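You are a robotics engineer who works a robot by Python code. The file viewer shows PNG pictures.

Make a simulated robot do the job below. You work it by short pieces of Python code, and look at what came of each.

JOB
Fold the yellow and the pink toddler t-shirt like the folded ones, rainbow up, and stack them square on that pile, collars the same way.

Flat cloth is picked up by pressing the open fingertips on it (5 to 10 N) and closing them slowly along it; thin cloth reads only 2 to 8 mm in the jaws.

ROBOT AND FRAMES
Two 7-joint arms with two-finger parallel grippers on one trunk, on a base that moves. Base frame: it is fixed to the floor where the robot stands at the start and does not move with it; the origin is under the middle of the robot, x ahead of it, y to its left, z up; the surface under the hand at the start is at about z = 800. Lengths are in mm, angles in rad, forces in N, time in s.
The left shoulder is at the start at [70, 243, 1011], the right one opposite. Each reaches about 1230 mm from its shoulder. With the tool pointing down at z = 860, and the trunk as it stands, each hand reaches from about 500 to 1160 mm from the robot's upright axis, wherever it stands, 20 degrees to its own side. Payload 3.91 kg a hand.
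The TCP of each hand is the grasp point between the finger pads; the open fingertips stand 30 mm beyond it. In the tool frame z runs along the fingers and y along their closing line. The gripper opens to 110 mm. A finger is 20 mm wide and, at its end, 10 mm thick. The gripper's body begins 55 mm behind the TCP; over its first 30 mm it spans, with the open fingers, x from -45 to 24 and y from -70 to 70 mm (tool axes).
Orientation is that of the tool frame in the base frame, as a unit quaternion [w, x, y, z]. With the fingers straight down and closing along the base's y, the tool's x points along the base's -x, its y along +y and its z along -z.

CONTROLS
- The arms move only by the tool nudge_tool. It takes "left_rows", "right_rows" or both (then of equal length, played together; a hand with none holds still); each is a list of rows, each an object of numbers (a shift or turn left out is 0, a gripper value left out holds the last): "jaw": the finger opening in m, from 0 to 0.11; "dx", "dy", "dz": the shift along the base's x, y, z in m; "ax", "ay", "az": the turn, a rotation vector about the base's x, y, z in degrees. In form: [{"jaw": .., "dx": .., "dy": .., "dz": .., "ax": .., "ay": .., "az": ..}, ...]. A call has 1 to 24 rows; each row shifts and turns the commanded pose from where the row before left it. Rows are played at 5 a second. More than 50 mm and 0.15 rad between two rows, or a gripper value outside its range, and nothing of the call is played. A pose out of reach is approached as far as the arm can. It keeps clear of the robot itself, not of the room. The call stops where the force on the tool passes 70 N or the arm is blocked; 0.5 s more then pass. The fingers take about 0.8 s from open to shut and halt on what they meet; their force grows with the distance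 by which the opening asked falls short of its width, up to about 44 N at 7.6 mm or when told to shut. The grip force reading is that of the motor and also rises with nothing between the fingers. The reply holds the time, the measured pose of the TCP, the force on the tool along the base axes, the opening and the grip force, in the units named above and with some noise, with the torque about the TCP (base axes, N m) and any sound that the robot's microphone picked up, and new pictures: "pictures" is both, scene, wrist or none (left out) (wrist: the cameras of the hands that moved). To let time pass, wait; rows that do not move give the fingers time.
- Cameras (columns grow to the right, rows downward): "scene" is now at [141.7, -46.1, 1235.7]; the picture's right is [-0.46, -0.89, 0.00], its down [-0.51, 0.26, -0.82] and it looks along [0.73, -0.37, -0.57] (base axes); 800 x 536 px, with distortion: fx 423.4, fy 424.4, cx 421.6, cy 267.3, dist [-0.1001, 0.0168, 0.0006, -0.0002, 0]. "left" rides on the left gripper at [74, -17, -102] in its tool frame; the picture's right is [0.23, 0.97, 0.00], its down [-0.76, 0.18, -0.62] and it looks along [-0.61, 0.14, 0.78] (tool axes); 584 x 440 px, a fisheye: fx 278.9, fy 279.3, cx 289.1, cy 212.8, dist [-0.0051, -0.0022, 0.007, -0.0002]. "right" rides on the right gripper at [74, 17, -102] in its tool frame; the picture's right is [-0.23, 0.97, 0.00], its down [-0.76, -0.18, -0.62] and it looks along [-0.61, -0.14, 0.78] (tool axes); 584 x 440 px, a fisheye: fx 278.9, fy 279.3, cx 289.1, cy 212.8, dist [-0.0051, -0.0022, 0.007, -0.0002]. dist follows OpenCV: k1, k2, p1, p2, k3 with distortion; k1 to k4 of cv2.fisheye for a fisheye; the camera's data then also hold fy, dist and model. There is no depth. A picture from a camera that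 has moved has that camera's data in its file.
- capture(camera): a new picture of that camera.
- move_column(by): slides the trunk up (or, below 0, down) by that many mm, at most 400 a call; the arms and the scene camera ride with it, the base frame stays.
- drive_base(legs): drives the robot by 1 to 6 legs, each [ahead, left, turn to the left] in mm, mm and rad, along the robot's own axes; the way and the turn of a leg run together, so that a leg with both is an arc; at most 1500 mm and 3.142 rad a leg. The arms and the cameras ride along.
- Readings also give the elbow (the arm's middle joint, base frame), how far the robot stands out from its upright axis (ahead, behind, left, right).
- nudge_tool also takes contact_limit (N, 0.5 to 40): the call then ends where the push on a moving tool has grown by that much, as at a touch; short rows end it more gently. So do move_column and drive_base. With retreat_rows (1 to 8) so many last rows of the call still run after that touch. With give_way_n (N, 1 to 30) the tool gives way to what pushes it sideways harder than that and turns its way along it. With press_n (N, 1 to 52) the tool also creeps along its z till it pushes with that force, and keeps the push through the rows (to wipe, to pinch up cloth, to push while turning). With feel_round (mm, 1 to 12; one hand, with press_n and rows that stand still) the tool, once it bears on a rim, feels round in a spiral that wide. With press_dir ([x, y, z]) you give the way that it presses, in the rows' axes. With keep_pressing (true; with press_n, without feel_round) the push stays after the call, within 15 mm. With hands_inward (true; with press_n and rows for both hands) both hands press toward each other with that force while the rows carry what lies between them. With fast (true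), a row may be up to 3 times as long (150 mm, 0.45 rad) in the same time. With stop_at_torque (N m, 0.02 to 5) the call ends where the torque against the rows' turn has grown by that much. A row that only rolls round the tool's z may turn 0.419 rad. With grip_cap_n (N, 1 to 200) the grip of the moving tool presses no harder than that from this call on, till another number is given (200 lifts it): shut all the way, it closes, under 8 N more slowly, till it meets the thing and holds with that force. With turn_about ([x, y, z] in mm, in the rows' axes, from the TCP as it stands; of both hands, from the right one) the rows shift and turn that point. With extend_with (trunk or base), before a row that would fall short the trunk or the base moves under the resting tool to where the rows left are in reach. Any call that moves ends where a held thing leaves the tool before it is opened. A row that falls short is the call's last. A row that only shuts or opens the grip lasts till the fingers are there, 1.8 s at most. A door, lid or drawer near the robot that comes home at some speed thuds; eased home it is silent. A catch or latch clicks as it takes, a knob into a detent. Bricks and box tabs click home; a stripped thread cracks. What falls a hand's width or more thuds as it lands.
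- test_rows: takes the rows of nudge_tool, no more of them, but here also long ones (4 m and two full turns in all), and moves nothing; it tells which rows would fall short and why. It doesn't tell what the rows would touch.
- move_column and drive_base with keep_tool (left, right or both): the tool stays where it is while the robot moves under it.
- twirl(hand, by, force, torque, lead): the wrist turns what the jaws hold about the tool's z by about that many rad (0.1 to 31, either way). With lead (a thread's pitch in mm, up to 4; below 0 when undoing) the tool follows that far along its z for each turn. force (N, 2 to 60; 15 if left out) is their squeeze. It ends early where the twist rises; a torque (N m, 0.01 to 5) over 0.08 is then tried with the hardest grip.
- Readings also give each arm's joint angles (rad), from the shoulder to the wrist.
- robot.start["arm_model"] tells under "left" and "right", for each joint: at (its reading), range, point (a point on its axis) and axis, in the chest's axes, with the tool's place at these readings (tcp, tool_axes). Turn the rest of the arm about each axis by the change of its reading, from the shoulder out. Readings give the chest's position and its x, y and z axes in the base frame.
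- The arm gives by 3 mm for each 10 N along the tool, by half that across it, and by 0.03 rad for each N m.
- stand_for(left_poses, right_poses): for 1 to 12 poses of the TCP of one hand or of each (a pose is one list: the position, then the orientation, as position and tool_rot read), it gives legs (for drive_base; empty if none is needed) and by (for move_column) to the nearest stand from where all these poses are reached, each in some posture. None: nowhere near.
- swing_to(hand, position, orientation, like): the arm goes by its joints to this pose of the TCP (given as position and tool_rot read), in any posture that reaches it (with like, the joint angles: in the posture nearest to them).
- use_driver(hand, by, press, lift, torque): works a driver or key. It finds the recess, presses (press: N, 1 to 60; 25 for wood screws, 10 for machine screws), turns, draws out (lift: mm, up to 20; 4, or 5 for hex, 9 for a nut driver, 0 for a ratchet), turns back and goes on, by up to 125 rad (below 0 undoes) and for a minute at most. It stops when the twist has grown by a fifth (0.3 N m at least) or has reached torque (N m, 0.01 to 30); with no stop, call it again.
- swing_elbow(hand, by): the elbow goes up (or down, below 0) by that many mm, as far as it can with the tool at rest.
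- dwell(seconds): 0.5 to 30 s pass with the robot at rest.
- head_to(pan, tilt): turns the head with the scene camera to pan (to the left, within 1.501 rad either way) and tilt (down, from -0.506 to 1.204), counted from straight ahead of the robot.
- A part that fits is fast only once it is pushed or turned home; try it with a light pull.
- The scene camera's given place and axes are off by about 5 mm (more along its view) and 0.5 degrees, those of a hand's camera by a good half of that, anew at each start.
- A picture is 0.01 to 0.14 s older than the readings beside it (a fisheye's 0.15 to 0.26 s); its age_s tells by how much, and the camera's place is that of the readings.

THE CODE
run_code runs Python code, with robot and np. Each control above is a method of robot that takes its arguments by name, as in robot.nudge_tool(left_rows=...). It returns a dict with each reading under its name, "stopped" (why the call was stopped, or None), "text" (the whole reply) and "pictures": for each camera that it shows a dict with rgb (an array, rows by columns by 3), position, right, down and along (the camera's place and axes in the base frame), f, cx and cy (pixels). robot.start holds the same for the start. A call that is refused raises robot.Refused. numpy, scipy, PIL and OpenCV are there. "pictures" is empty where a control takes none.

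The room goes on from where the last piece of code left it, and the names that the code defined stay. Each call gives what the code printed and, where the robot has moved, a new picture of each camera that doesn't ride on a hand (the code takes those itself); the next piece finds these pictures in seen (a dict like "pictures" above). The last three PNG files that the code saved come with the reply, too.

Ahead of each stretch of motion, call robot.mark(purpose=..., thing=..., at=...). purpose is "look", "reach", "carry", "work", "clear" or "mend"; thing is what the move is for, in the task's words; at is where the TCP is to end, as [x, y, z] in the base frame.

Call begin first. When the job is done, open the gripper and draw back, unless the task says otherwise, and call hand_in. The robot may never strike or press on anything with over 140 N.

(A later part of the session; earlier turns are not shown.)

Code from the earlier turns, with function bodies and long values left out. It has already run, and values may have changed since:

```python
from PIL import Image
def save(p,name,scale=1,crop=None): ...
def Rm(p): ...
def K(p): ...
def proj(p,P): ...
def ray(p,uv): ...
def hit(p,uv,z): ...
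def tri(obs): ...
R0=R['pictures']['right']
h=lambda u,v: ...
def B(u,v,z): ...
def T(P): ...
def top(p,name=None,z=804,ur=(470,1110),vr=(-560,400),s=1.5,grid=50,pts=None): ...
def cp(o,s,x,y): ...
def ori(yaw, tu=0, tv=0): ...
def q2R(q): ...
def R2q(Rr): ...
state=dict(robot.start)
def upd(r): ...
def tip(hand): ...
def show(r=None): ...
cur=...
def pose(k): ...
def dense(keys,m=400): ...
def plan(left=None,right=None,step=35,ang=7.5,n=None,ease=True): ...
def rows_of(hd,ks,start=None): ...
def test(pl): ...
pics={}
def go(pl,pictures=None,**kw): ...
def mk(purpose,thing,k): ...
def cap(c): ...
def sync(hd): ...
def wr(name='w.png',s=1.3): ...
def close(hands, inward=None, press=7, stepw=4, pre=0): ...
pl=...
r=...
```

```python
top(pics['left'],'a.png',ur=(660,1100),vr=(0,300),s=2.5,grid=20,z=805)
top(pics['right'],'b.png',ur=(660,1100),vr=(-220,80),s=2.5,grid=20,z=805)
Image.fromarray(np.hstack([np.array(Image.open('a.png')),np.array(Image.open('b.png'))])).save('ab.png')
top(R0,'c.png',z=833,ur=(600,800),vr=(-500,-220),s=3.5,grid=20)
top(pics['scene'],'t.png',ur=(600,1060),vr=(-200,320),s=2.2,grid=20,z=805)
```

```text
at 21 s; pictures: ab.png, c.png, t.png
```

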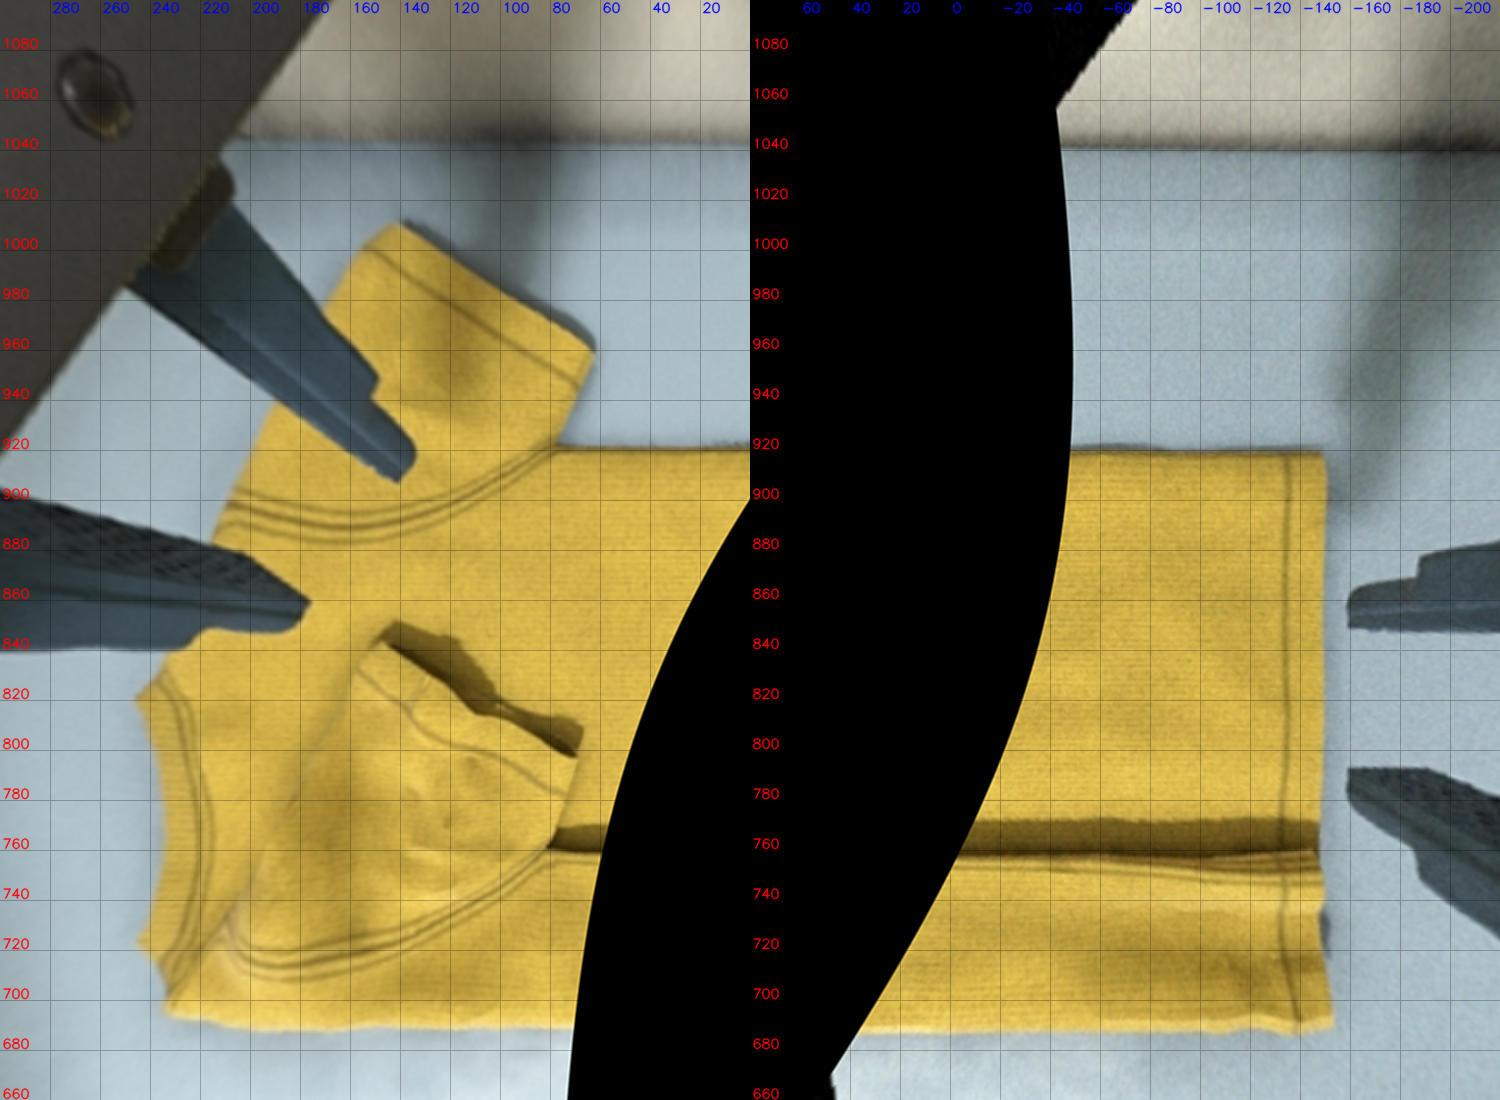

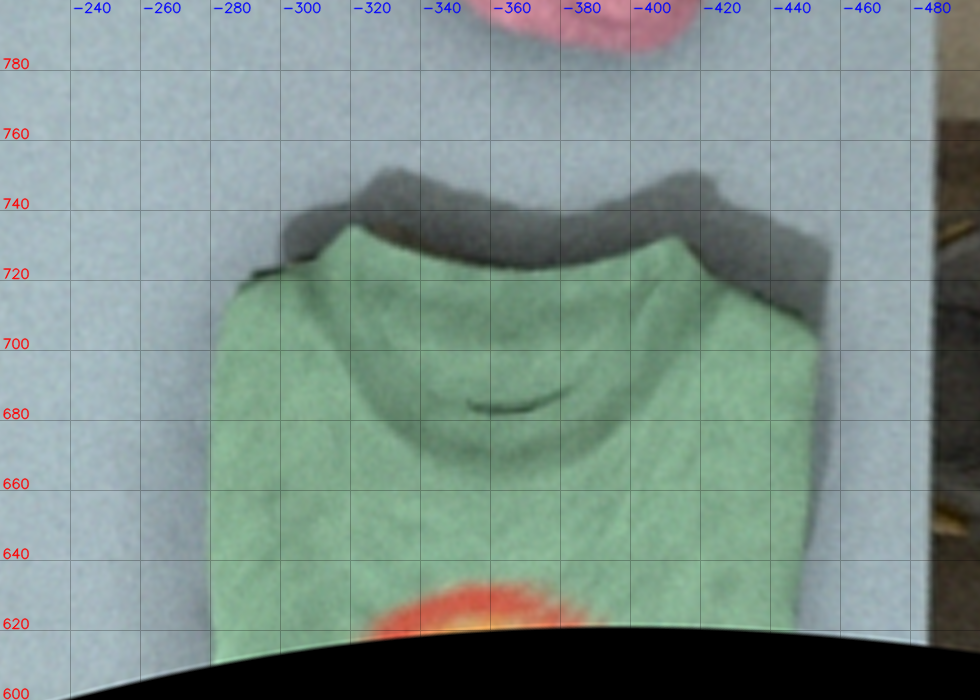

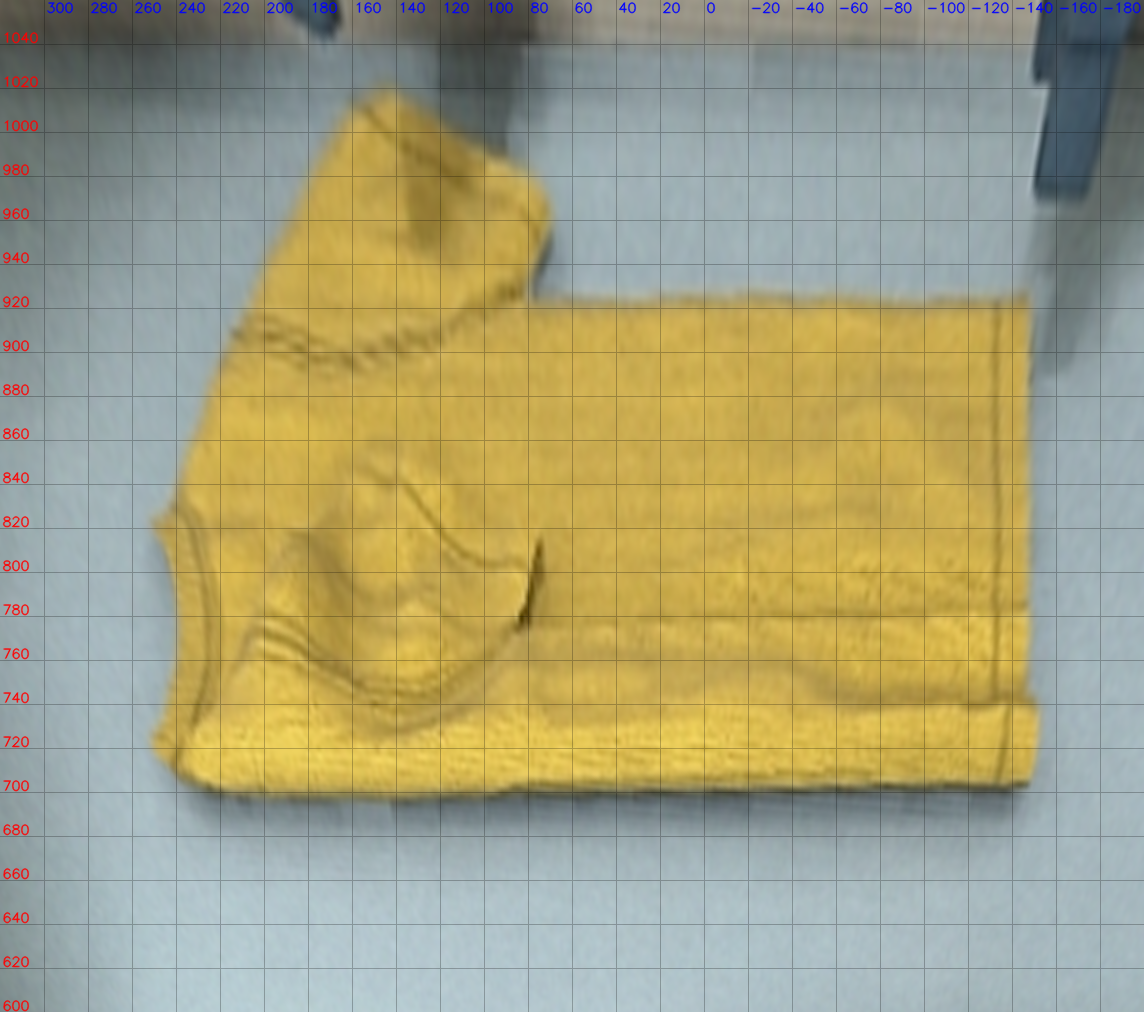

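```python
kl=[968,115,812,55,0,0,32]; kr=[897,-135,812,-90,0,0,32]
mk('reach','far sleeve and hem corner of the yellow t-shirt',[968,115,802,55,0,0,32])
r=go(plan(left=[[945,118,860,55,0,0,32],kl],right=[[885,-134,850,-90,0,0,32],kr],step=28)); show(r)
cap('left');cap('right')
top(pics['left'],'a.png',ur=(880,1060),vr=(30,210),s=4,grid=20,z=805,pts=[tip('left')])
top(pics['right'],'b.png',ur=(800,980),vr=(-200,-20),s=4,grid=20,z=805,pts=[tip('right')])
def hs(names,out): Image.fromarray(np.hstack([np.array(Image.open(n)) for n in names])).save(out)
hs(['a.png','b.png'],'ab.png'); wr()
```

```text
stopped: None 
left tip [967.9 115.1 809.3] F [ 0.2 -0.2  0.2] w 32.2 g 0.0 elbow [ 512.  339. 1098.] j [ 1.76 -0.11 -1.93  0.83 -1.18  1.42 -1.65]
right tip [ 897.5 -135.3  809.3] F [ 0.1  0.3 -0.3] w 32.2 g 0.1 elbow [ 574. -517. 1132.] j [ 2.02  1.   -2.13  1.7  -1.36  1.36 -0.61]
t 22.7 chest [11.1, -4.9, 1010.0]
at 23 s; pictures: scene, b.png, ab.png, w.png
```

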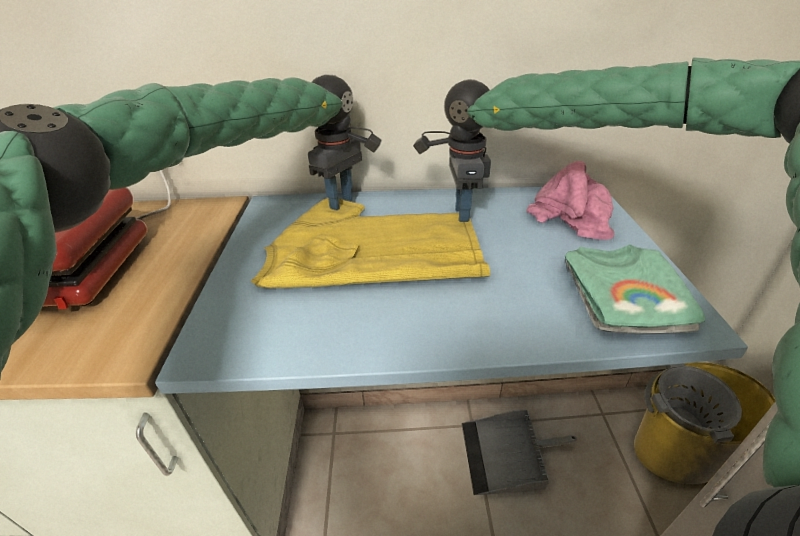

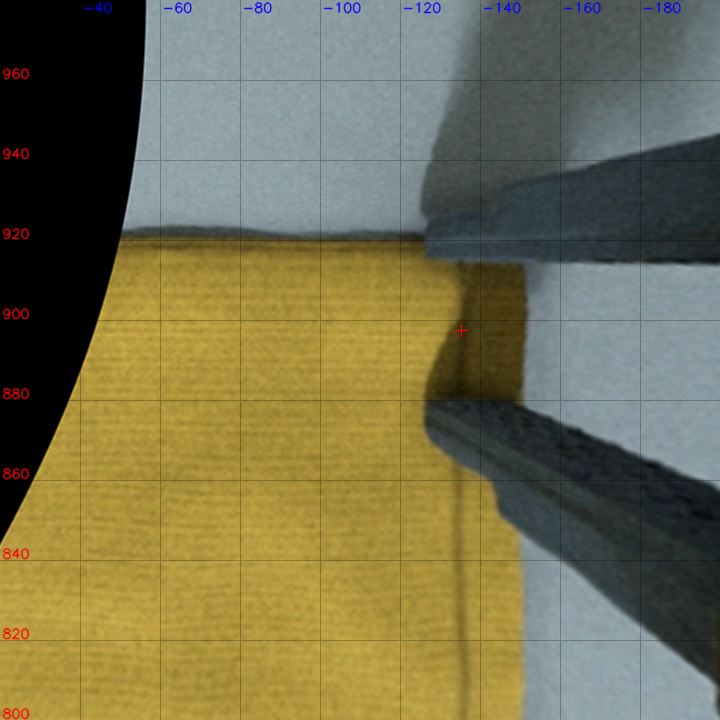

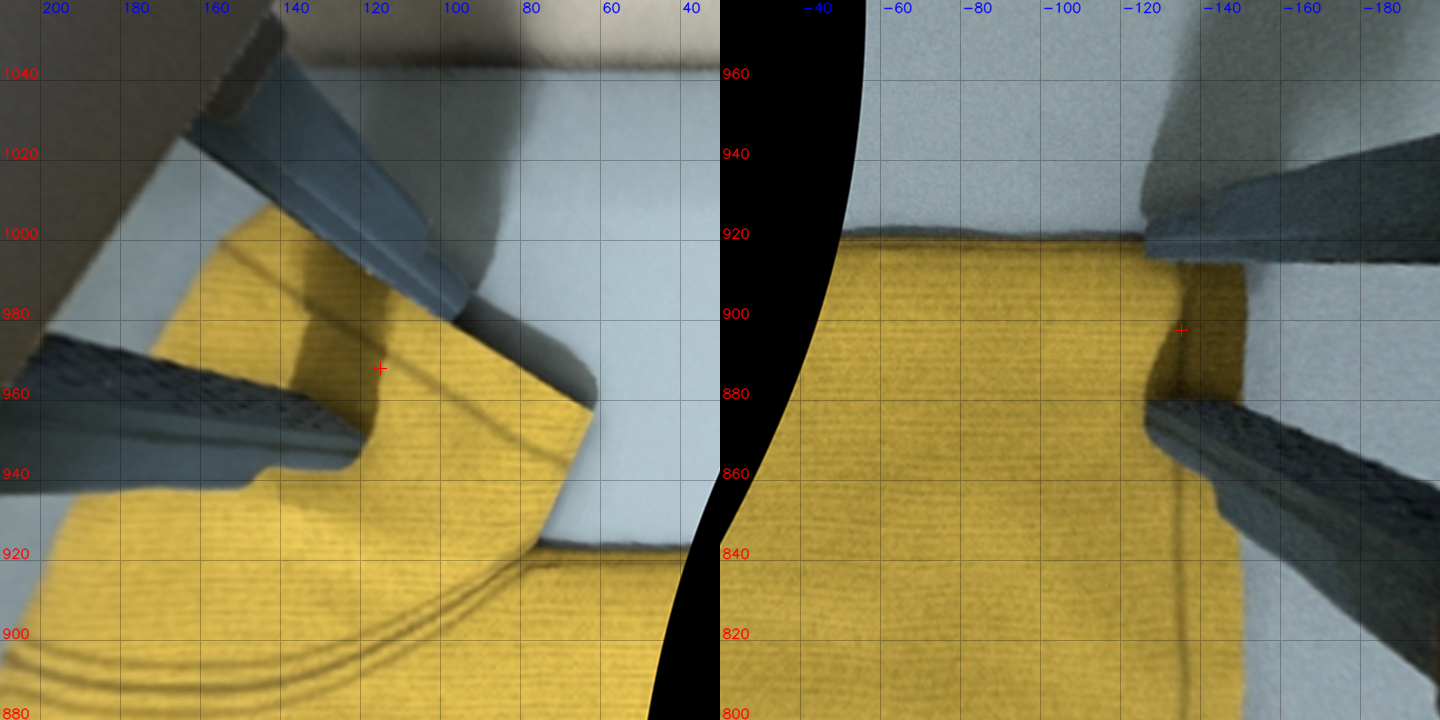

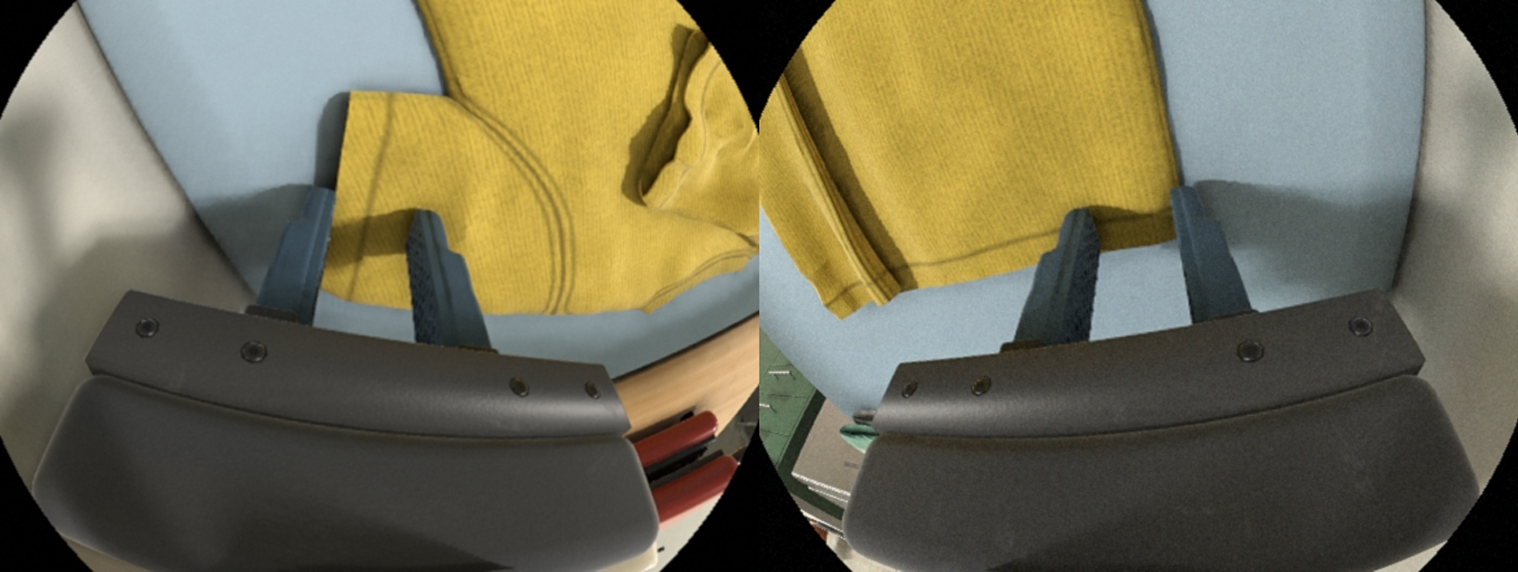

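```python
def press(hands,shift=None,n=7,f=7):
    args={}
    for hd in hands:
        d=B(*((shift or {}).get(hd,(0,0))),0)/1000; w=float(cur[hd][6]/1000)
        args[hd+'_rows']=[dict(jaw=w,dx=float(d[0]),dy=float(d[1]))]+[dict(jaw=w)]*(n-1)
    r=upd(robot.nudge_tool(**args,press_n=f))
    for hd in hands: sync(hd)
    return r
mk('work','pinch the far side of the yellow t-shirt',[955,123,802,55,0,0,0])
r=press(['left','right'],dict(left=(-2.5,1.5))); show(r)
r=close(['left','right'],dict(left=(-.83*13,.555*13),right=(-13,0))); show(r); wr('w0.png')
if min(state['left_grip_width'],state['right_grip_width'])>1.5:
    mk('work','fold the far side of the yellow t-shirt',[762,124,828,123,33,22,0])
    r=go(plan(left=[[944,124,843,60,0,0,0],[905,124,877,72,6,0,0],[855,124,892,88,15,3,0]],
          right=[[880,-136,818,-90,0,0,0],[870,-136,828,-90,6,0,0],[855,-136,834,-90,15,0,0]],step=22)); show(r); wr()
save(cap('scene'),'s.png',3,(200,170,560,400))
```

```text
stopped: None 
left tip [965.4 116.7 802.8] F [-0.3 -0.4  8. ] w 32.2 g 0.2 elbow [ 512.  343. 1095.] j [ 1.75 -0.11 -1.93  0.84 -1.18  1.41 -1.64]
right tip [ 897.6 -134.7  802.1] F [-0.8 -0.8  7.7] w 32.2 g 0.3 elbow [ 576. -515. 1128.] j [ 2.    1.   -2.13  1.7  -1.36  1.36 -0.61]
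t 24.2 chest [9.5, -4.4, 1010.1]
stopped: None 
left tip [954.9 123.8 802.9] F [0.5 0.3 7.2] w 3.5 g 43.9 elbow [ 507.  360. 1101.] j [ 1.76 -0.07 -1.93  0.9  -1.18  1.4  -1.61]
right tip [ 885.5 -134.7  802.2] F [1.9 0.1 6.2] w 3.5 g 44.0 elbow [ 572. -522. 1127.] j [ 2.01  1.01 -2.13  1.73 -1.37  1.36 -0.59]
t 26.4 chest [9.9, -4.3, 1010.1]
stopped: None 
left tip [854.2 123.2 889.1] F [ 0.1 -0.3  0.6] w 3.5 g 44.3 elbow [ 436.  448. 1236.] j [ 2.03  0.12 -2.    1.48 -1.32  1.15 -0.68]
right tip [ 853.5 -136.9  831.2] F [ 0.3  0.7 -0.4] w 3.2 g 43.9 elbow [ 536. -563. 1131.] j [ 2.1   1.1  -2.14  1.96 -1.64  1.29 -0.4 ]
t 29.2 chest [10.0, -4.1, 1011.0]
at 29 s; pictures: scene, w0.png, w.png, s.png
```

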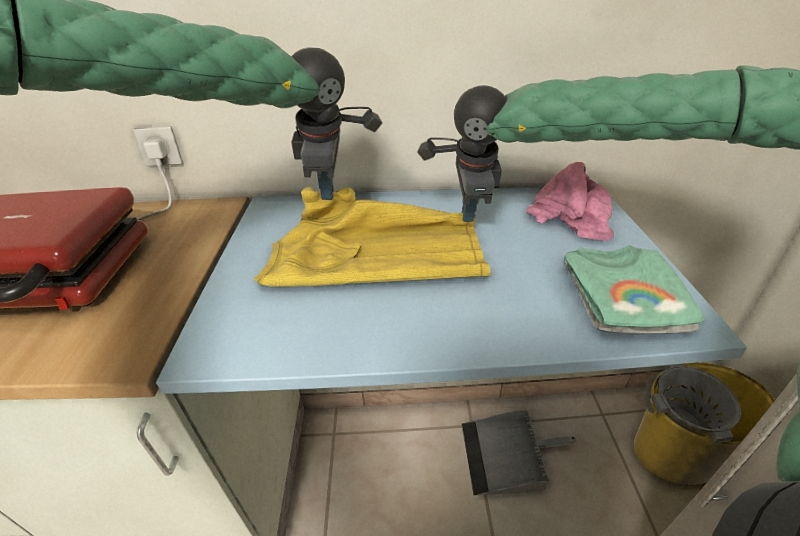

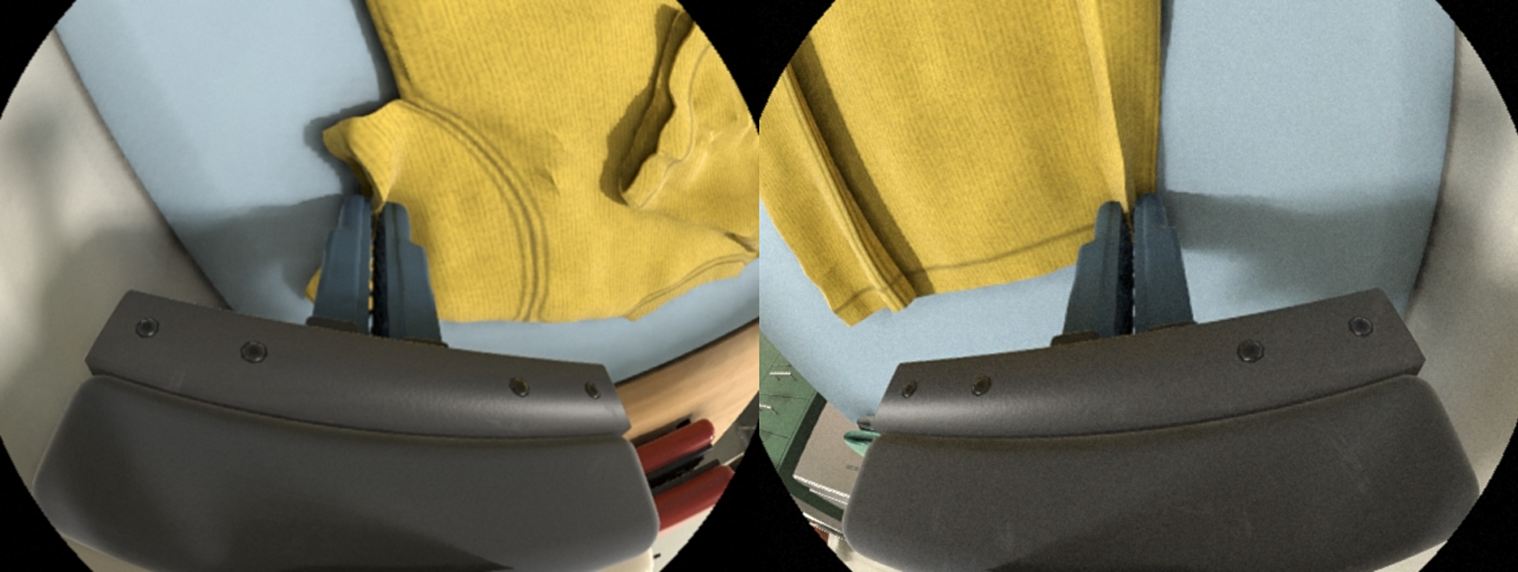

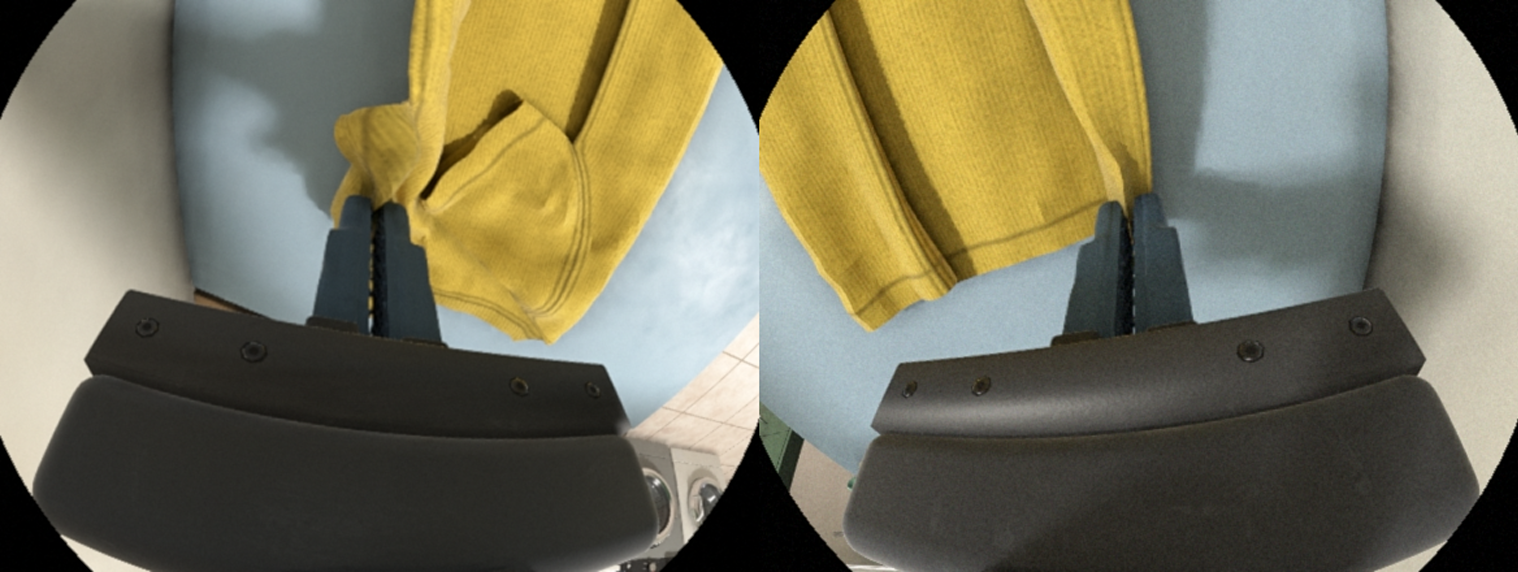

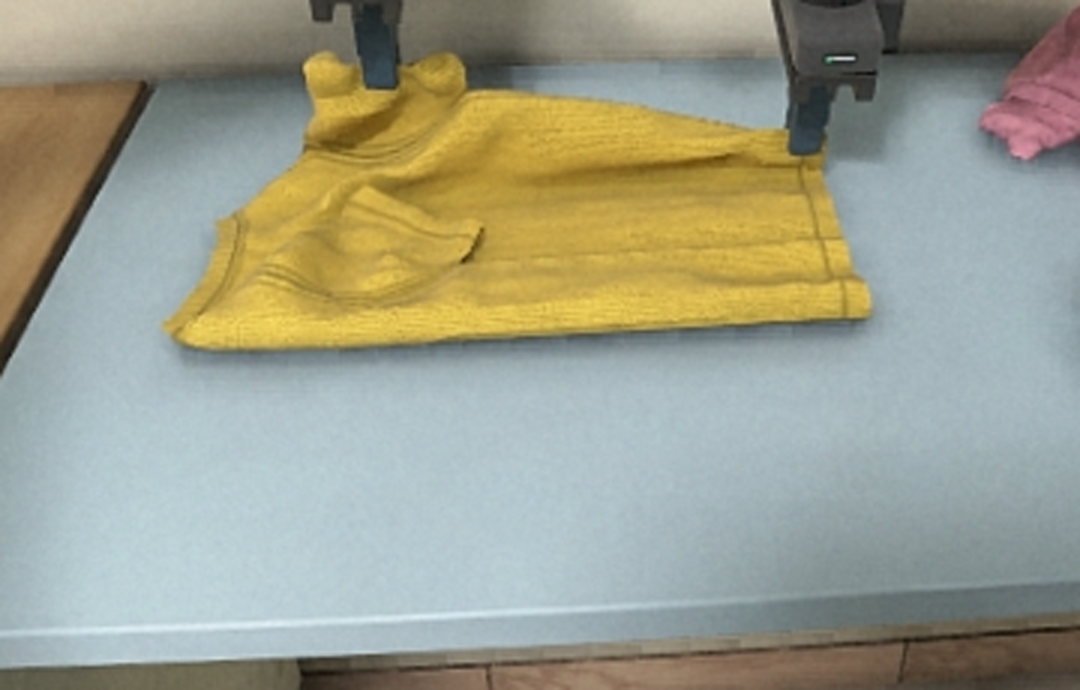

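```python
print(cur); show()
c=robot.capture(camera='scene'); print(c['text'][:300])
top(cap('scene'),'t.png',ur=(600,1060),vr=(-200,320),s=2.2,grid=20,z=805)
top(cap('left'),'a.png',ur=(660,960),vr=(0,300),s=3,grid=20,z=808)
```

```text
{'left': array([855., 124., 892.,  88.,  15.,   3.,   0.]), 'right': array([ 855., -136.,  834.,  -90.,   15.,    0.,    0.])}
left tip [854.2 123.2 889.1] F [ 0.1 -0.3  0.6] w 3.5 g 44.3 elbow [ 436.  448. 1236.] j [ 2.03  0.12 -2.    1.48 -1.32  1.15 -0.68]
right tip [ 853.5 -136.9  831.2] F [ 0.3  0.7 -0.4] w 3.2 g 43.9 elbow [ 536. -563. 1131.] j [ 2.1   1.1  -2.14  1.96 -1.64  1.29 -0.4 ]
t 29.2 chest [10.0, -4.1, 1011.0]
taken
at 29 s; pictures: t.png, a.png
```

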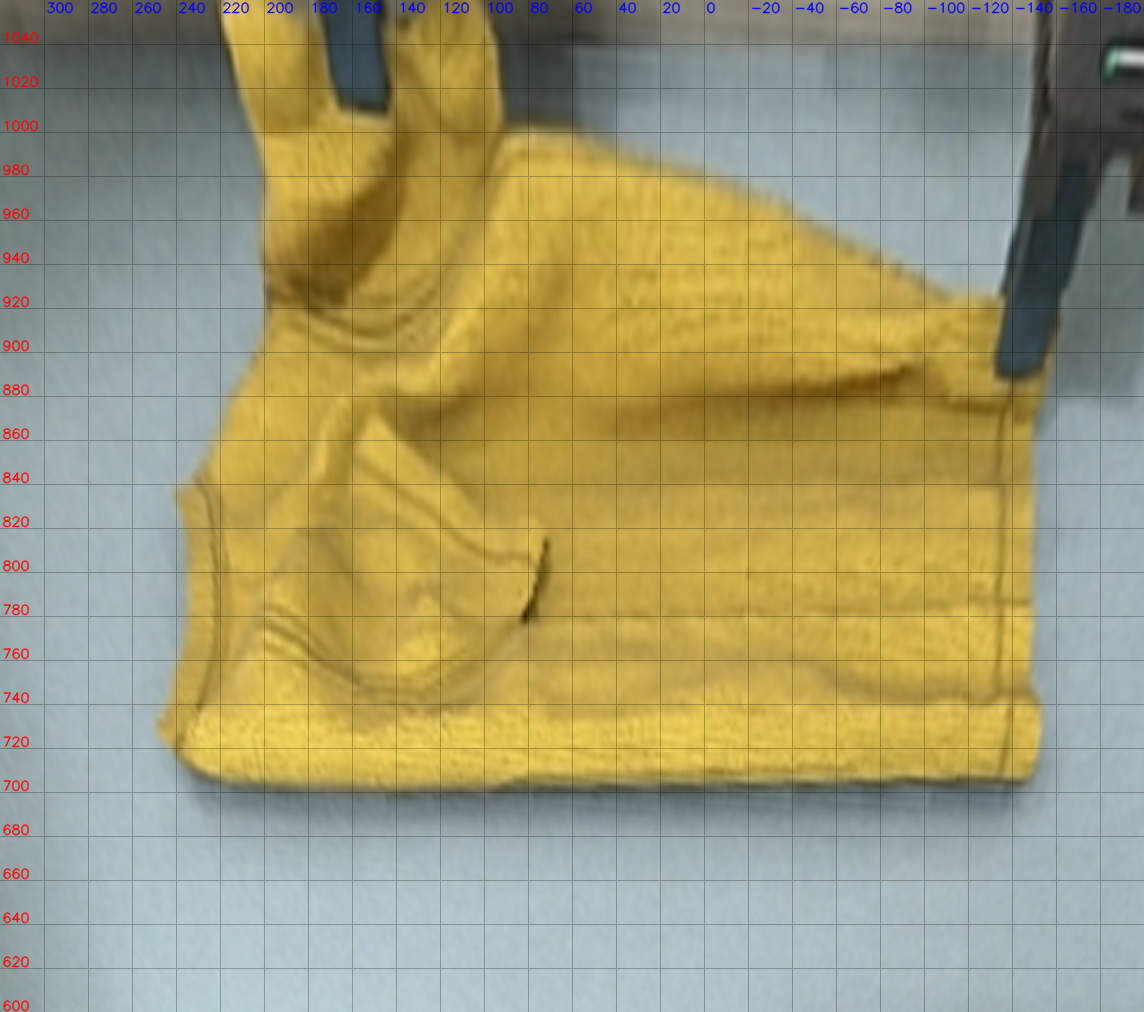

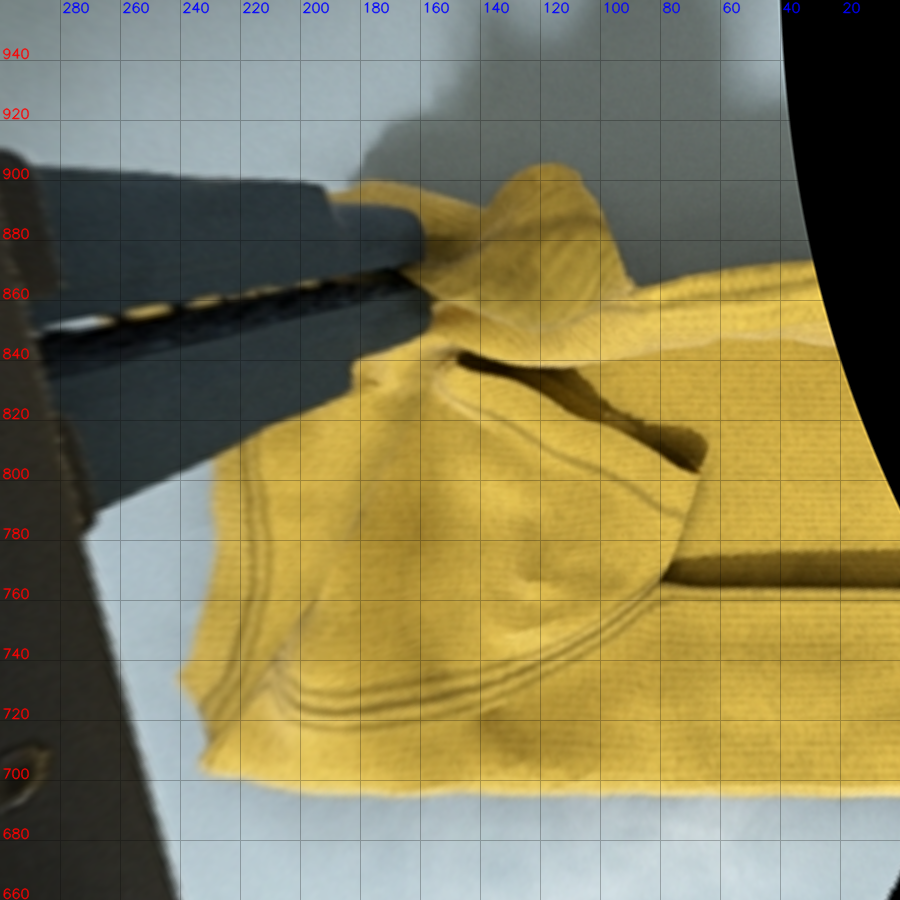

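```python
mk('work','fold the far side of the yellow t-shirt',[775,125,830,123,33,22,0])
r=go(plan(left=[[815,125,875,104,24,12,0],[788,125,852,116,30,19,0],[775,126,831,123,33,22,0]],
          right=[[846,-135,831,-90,25,0,0],[838,-135,825,-90,34,0,0],[833,-135,817,-90,40,0,0]],step=22)); show(r); wr()
top(cap('scene'),'t.png',ur=(640,960),vr=(-200,320),s=2.2,grid=20,z=808)
top(cap('left'),'a.png',ur=(660,960),vr=(-50,270),s=2.2,grid=20,z=812)
top(cap('right'),'b.png',ur=(660,960),vr=(-200,120),s=2.2,grid=20,z=812); hs(['a.png','b.png'],'ab.png'); wr(); save(np.array(Image.open('t.png')),'t.png')
```

```text
stopped: None 
left tip [774.  125.6 828.4] F [ 0.1 -1.   1.4] w 3.2 g 43.9 elbow [ 421.  380. 1305.] j [ 2.19  0.   -2.24  1.83 -1.79  1.1   0.52]
right tip [ 831.6 -135.9  814.3] F [ 0.5  0.3 -0.7] w 3.2 g 43.9 elbow [ 514. -597. 1091.] j [ 2.02  1.2  -2.13  2.2  -2.25  1.24 -0.07]
t 31.2 chest [8.8, -4.4, 1010.1]
at 31 s; pictures: scene, ab.png, w.png, t.png
```

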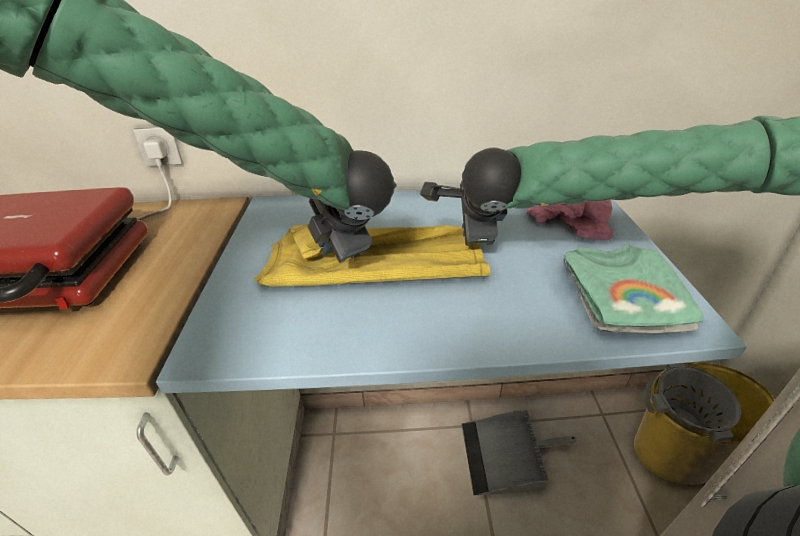

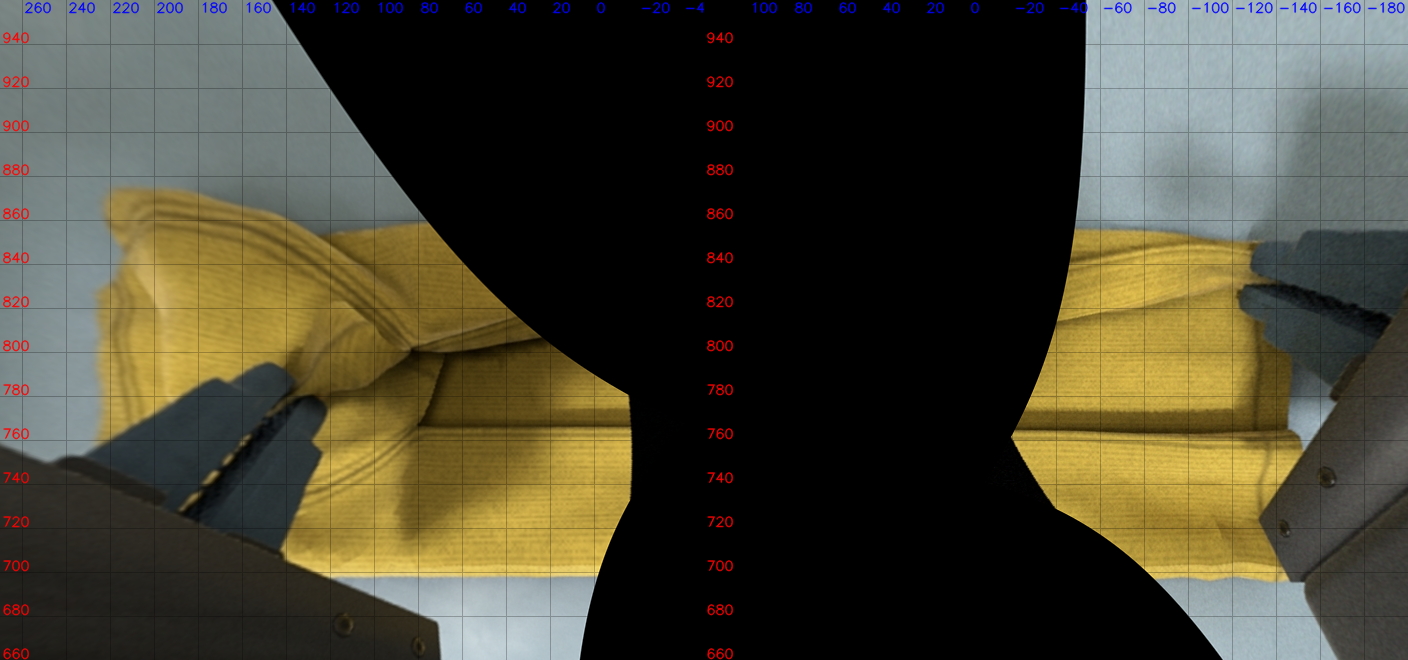

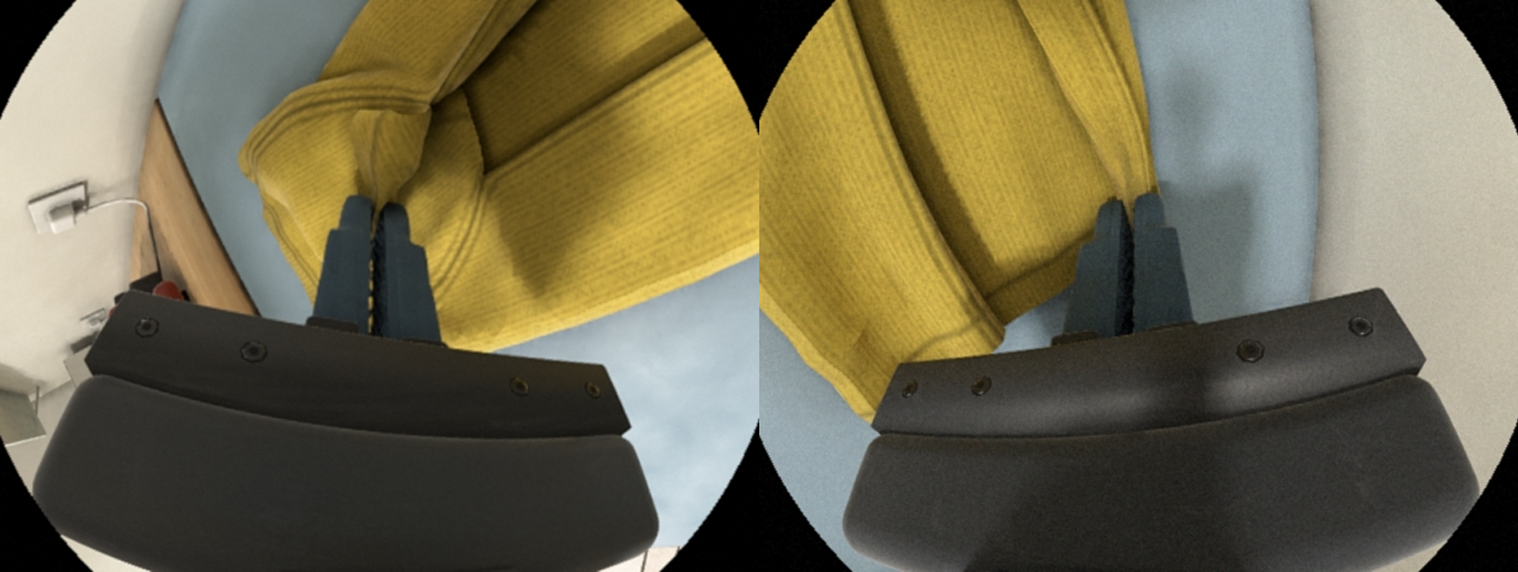

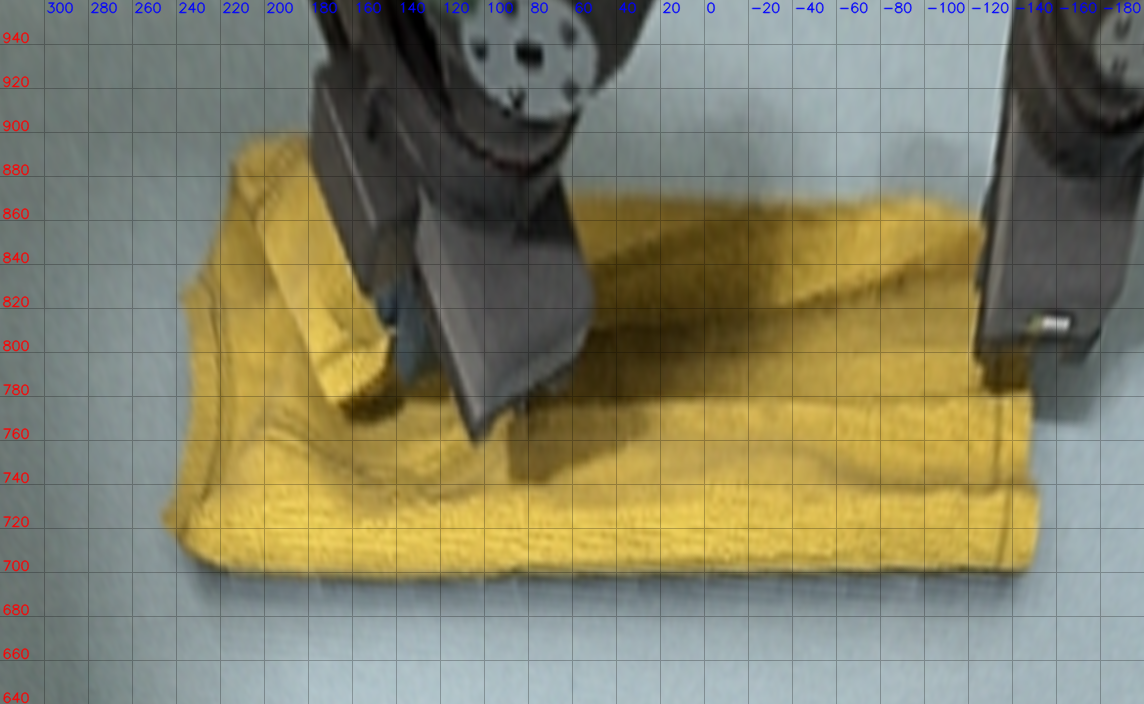

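```python
mk('clear','far side of the yellow t-shirt',[790,0,900,150,0,0,36])
pl=dict(left=np.array([[770,127,829,123,33,22,0],[766,128,828,123,33,22,0],[770,131,831,123,33,22,14],[774,134,835,123,33,22,28],[774,134,835,123,33,22,32]]),
        right=np.array([[832,-135,816,-90,40,0,0],[831,-135,815,-90,40,0,0],[835,-135,818,-90,40,0,14],[839,-135,823,-90,40,0,28],[839,-135,823,-90,40,0,32]]))
r=go(pl); show(r)
r=go(plan(left=[[742,115,856,123,28,18,32],[735,85,895,135,12,8,34],[790,20,905,155,-4,0,36]],right=[[805,-135,841,-90,32,0,32],[765,-135,872,-110,20,0,34],[735,-135,885,-140,12,0,36]],step=32)); show(r); wr()
save(cap('scene'),'s.png',3,(200,170,560,400))
top(cap('scene'),'t.png',ur=(640,960),vr=(-200,320),s=2.2,grid=20,z=808)
```

```text
stopped: None 
left tip [772.9 133.9 832.2] F [ 0.1 -1.   1.3] w 32.2 g 0.1 elbow [ 416.  383. 1310.] j [ 2.2   0.01 -2.24  1.84 -1.78  1.09  0.51]
right tip [ 838.1 -136.1  819.9] F [ 0.2  0.1 -0.5] w 31.7 g 0.1 elbow [ 515. -595. 1092.] j [ 2.02  1.19 -2.12  2.19 -2.23  1.24 -0.09]
t 33.0 chest [8.8, -4.4, 1009.8]
stopped: None 
left tip [788.6  20.3 902. ] F [-0.1  0.3  0.1] w 35.2 g 0.1 elbow [ 459.  377. 1240.] j [ 2.04 -0.01 -1.96  1.38 -0.97  1.35  0.44]
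right tip [ 733.2 -136.2  882.3] F [ 0.4  0.4 -0.5] w 34.7 g 0.1 elbow [ 499. -603. 1116.] j [ 2.13  1.21 -2.01  2.19 -1.57  1.48  0.6 ]
t 35.6 chest [9.0, -4.6, 1009.8]
at 36 s; pictures: scene, w.png, s.png, t.png
```

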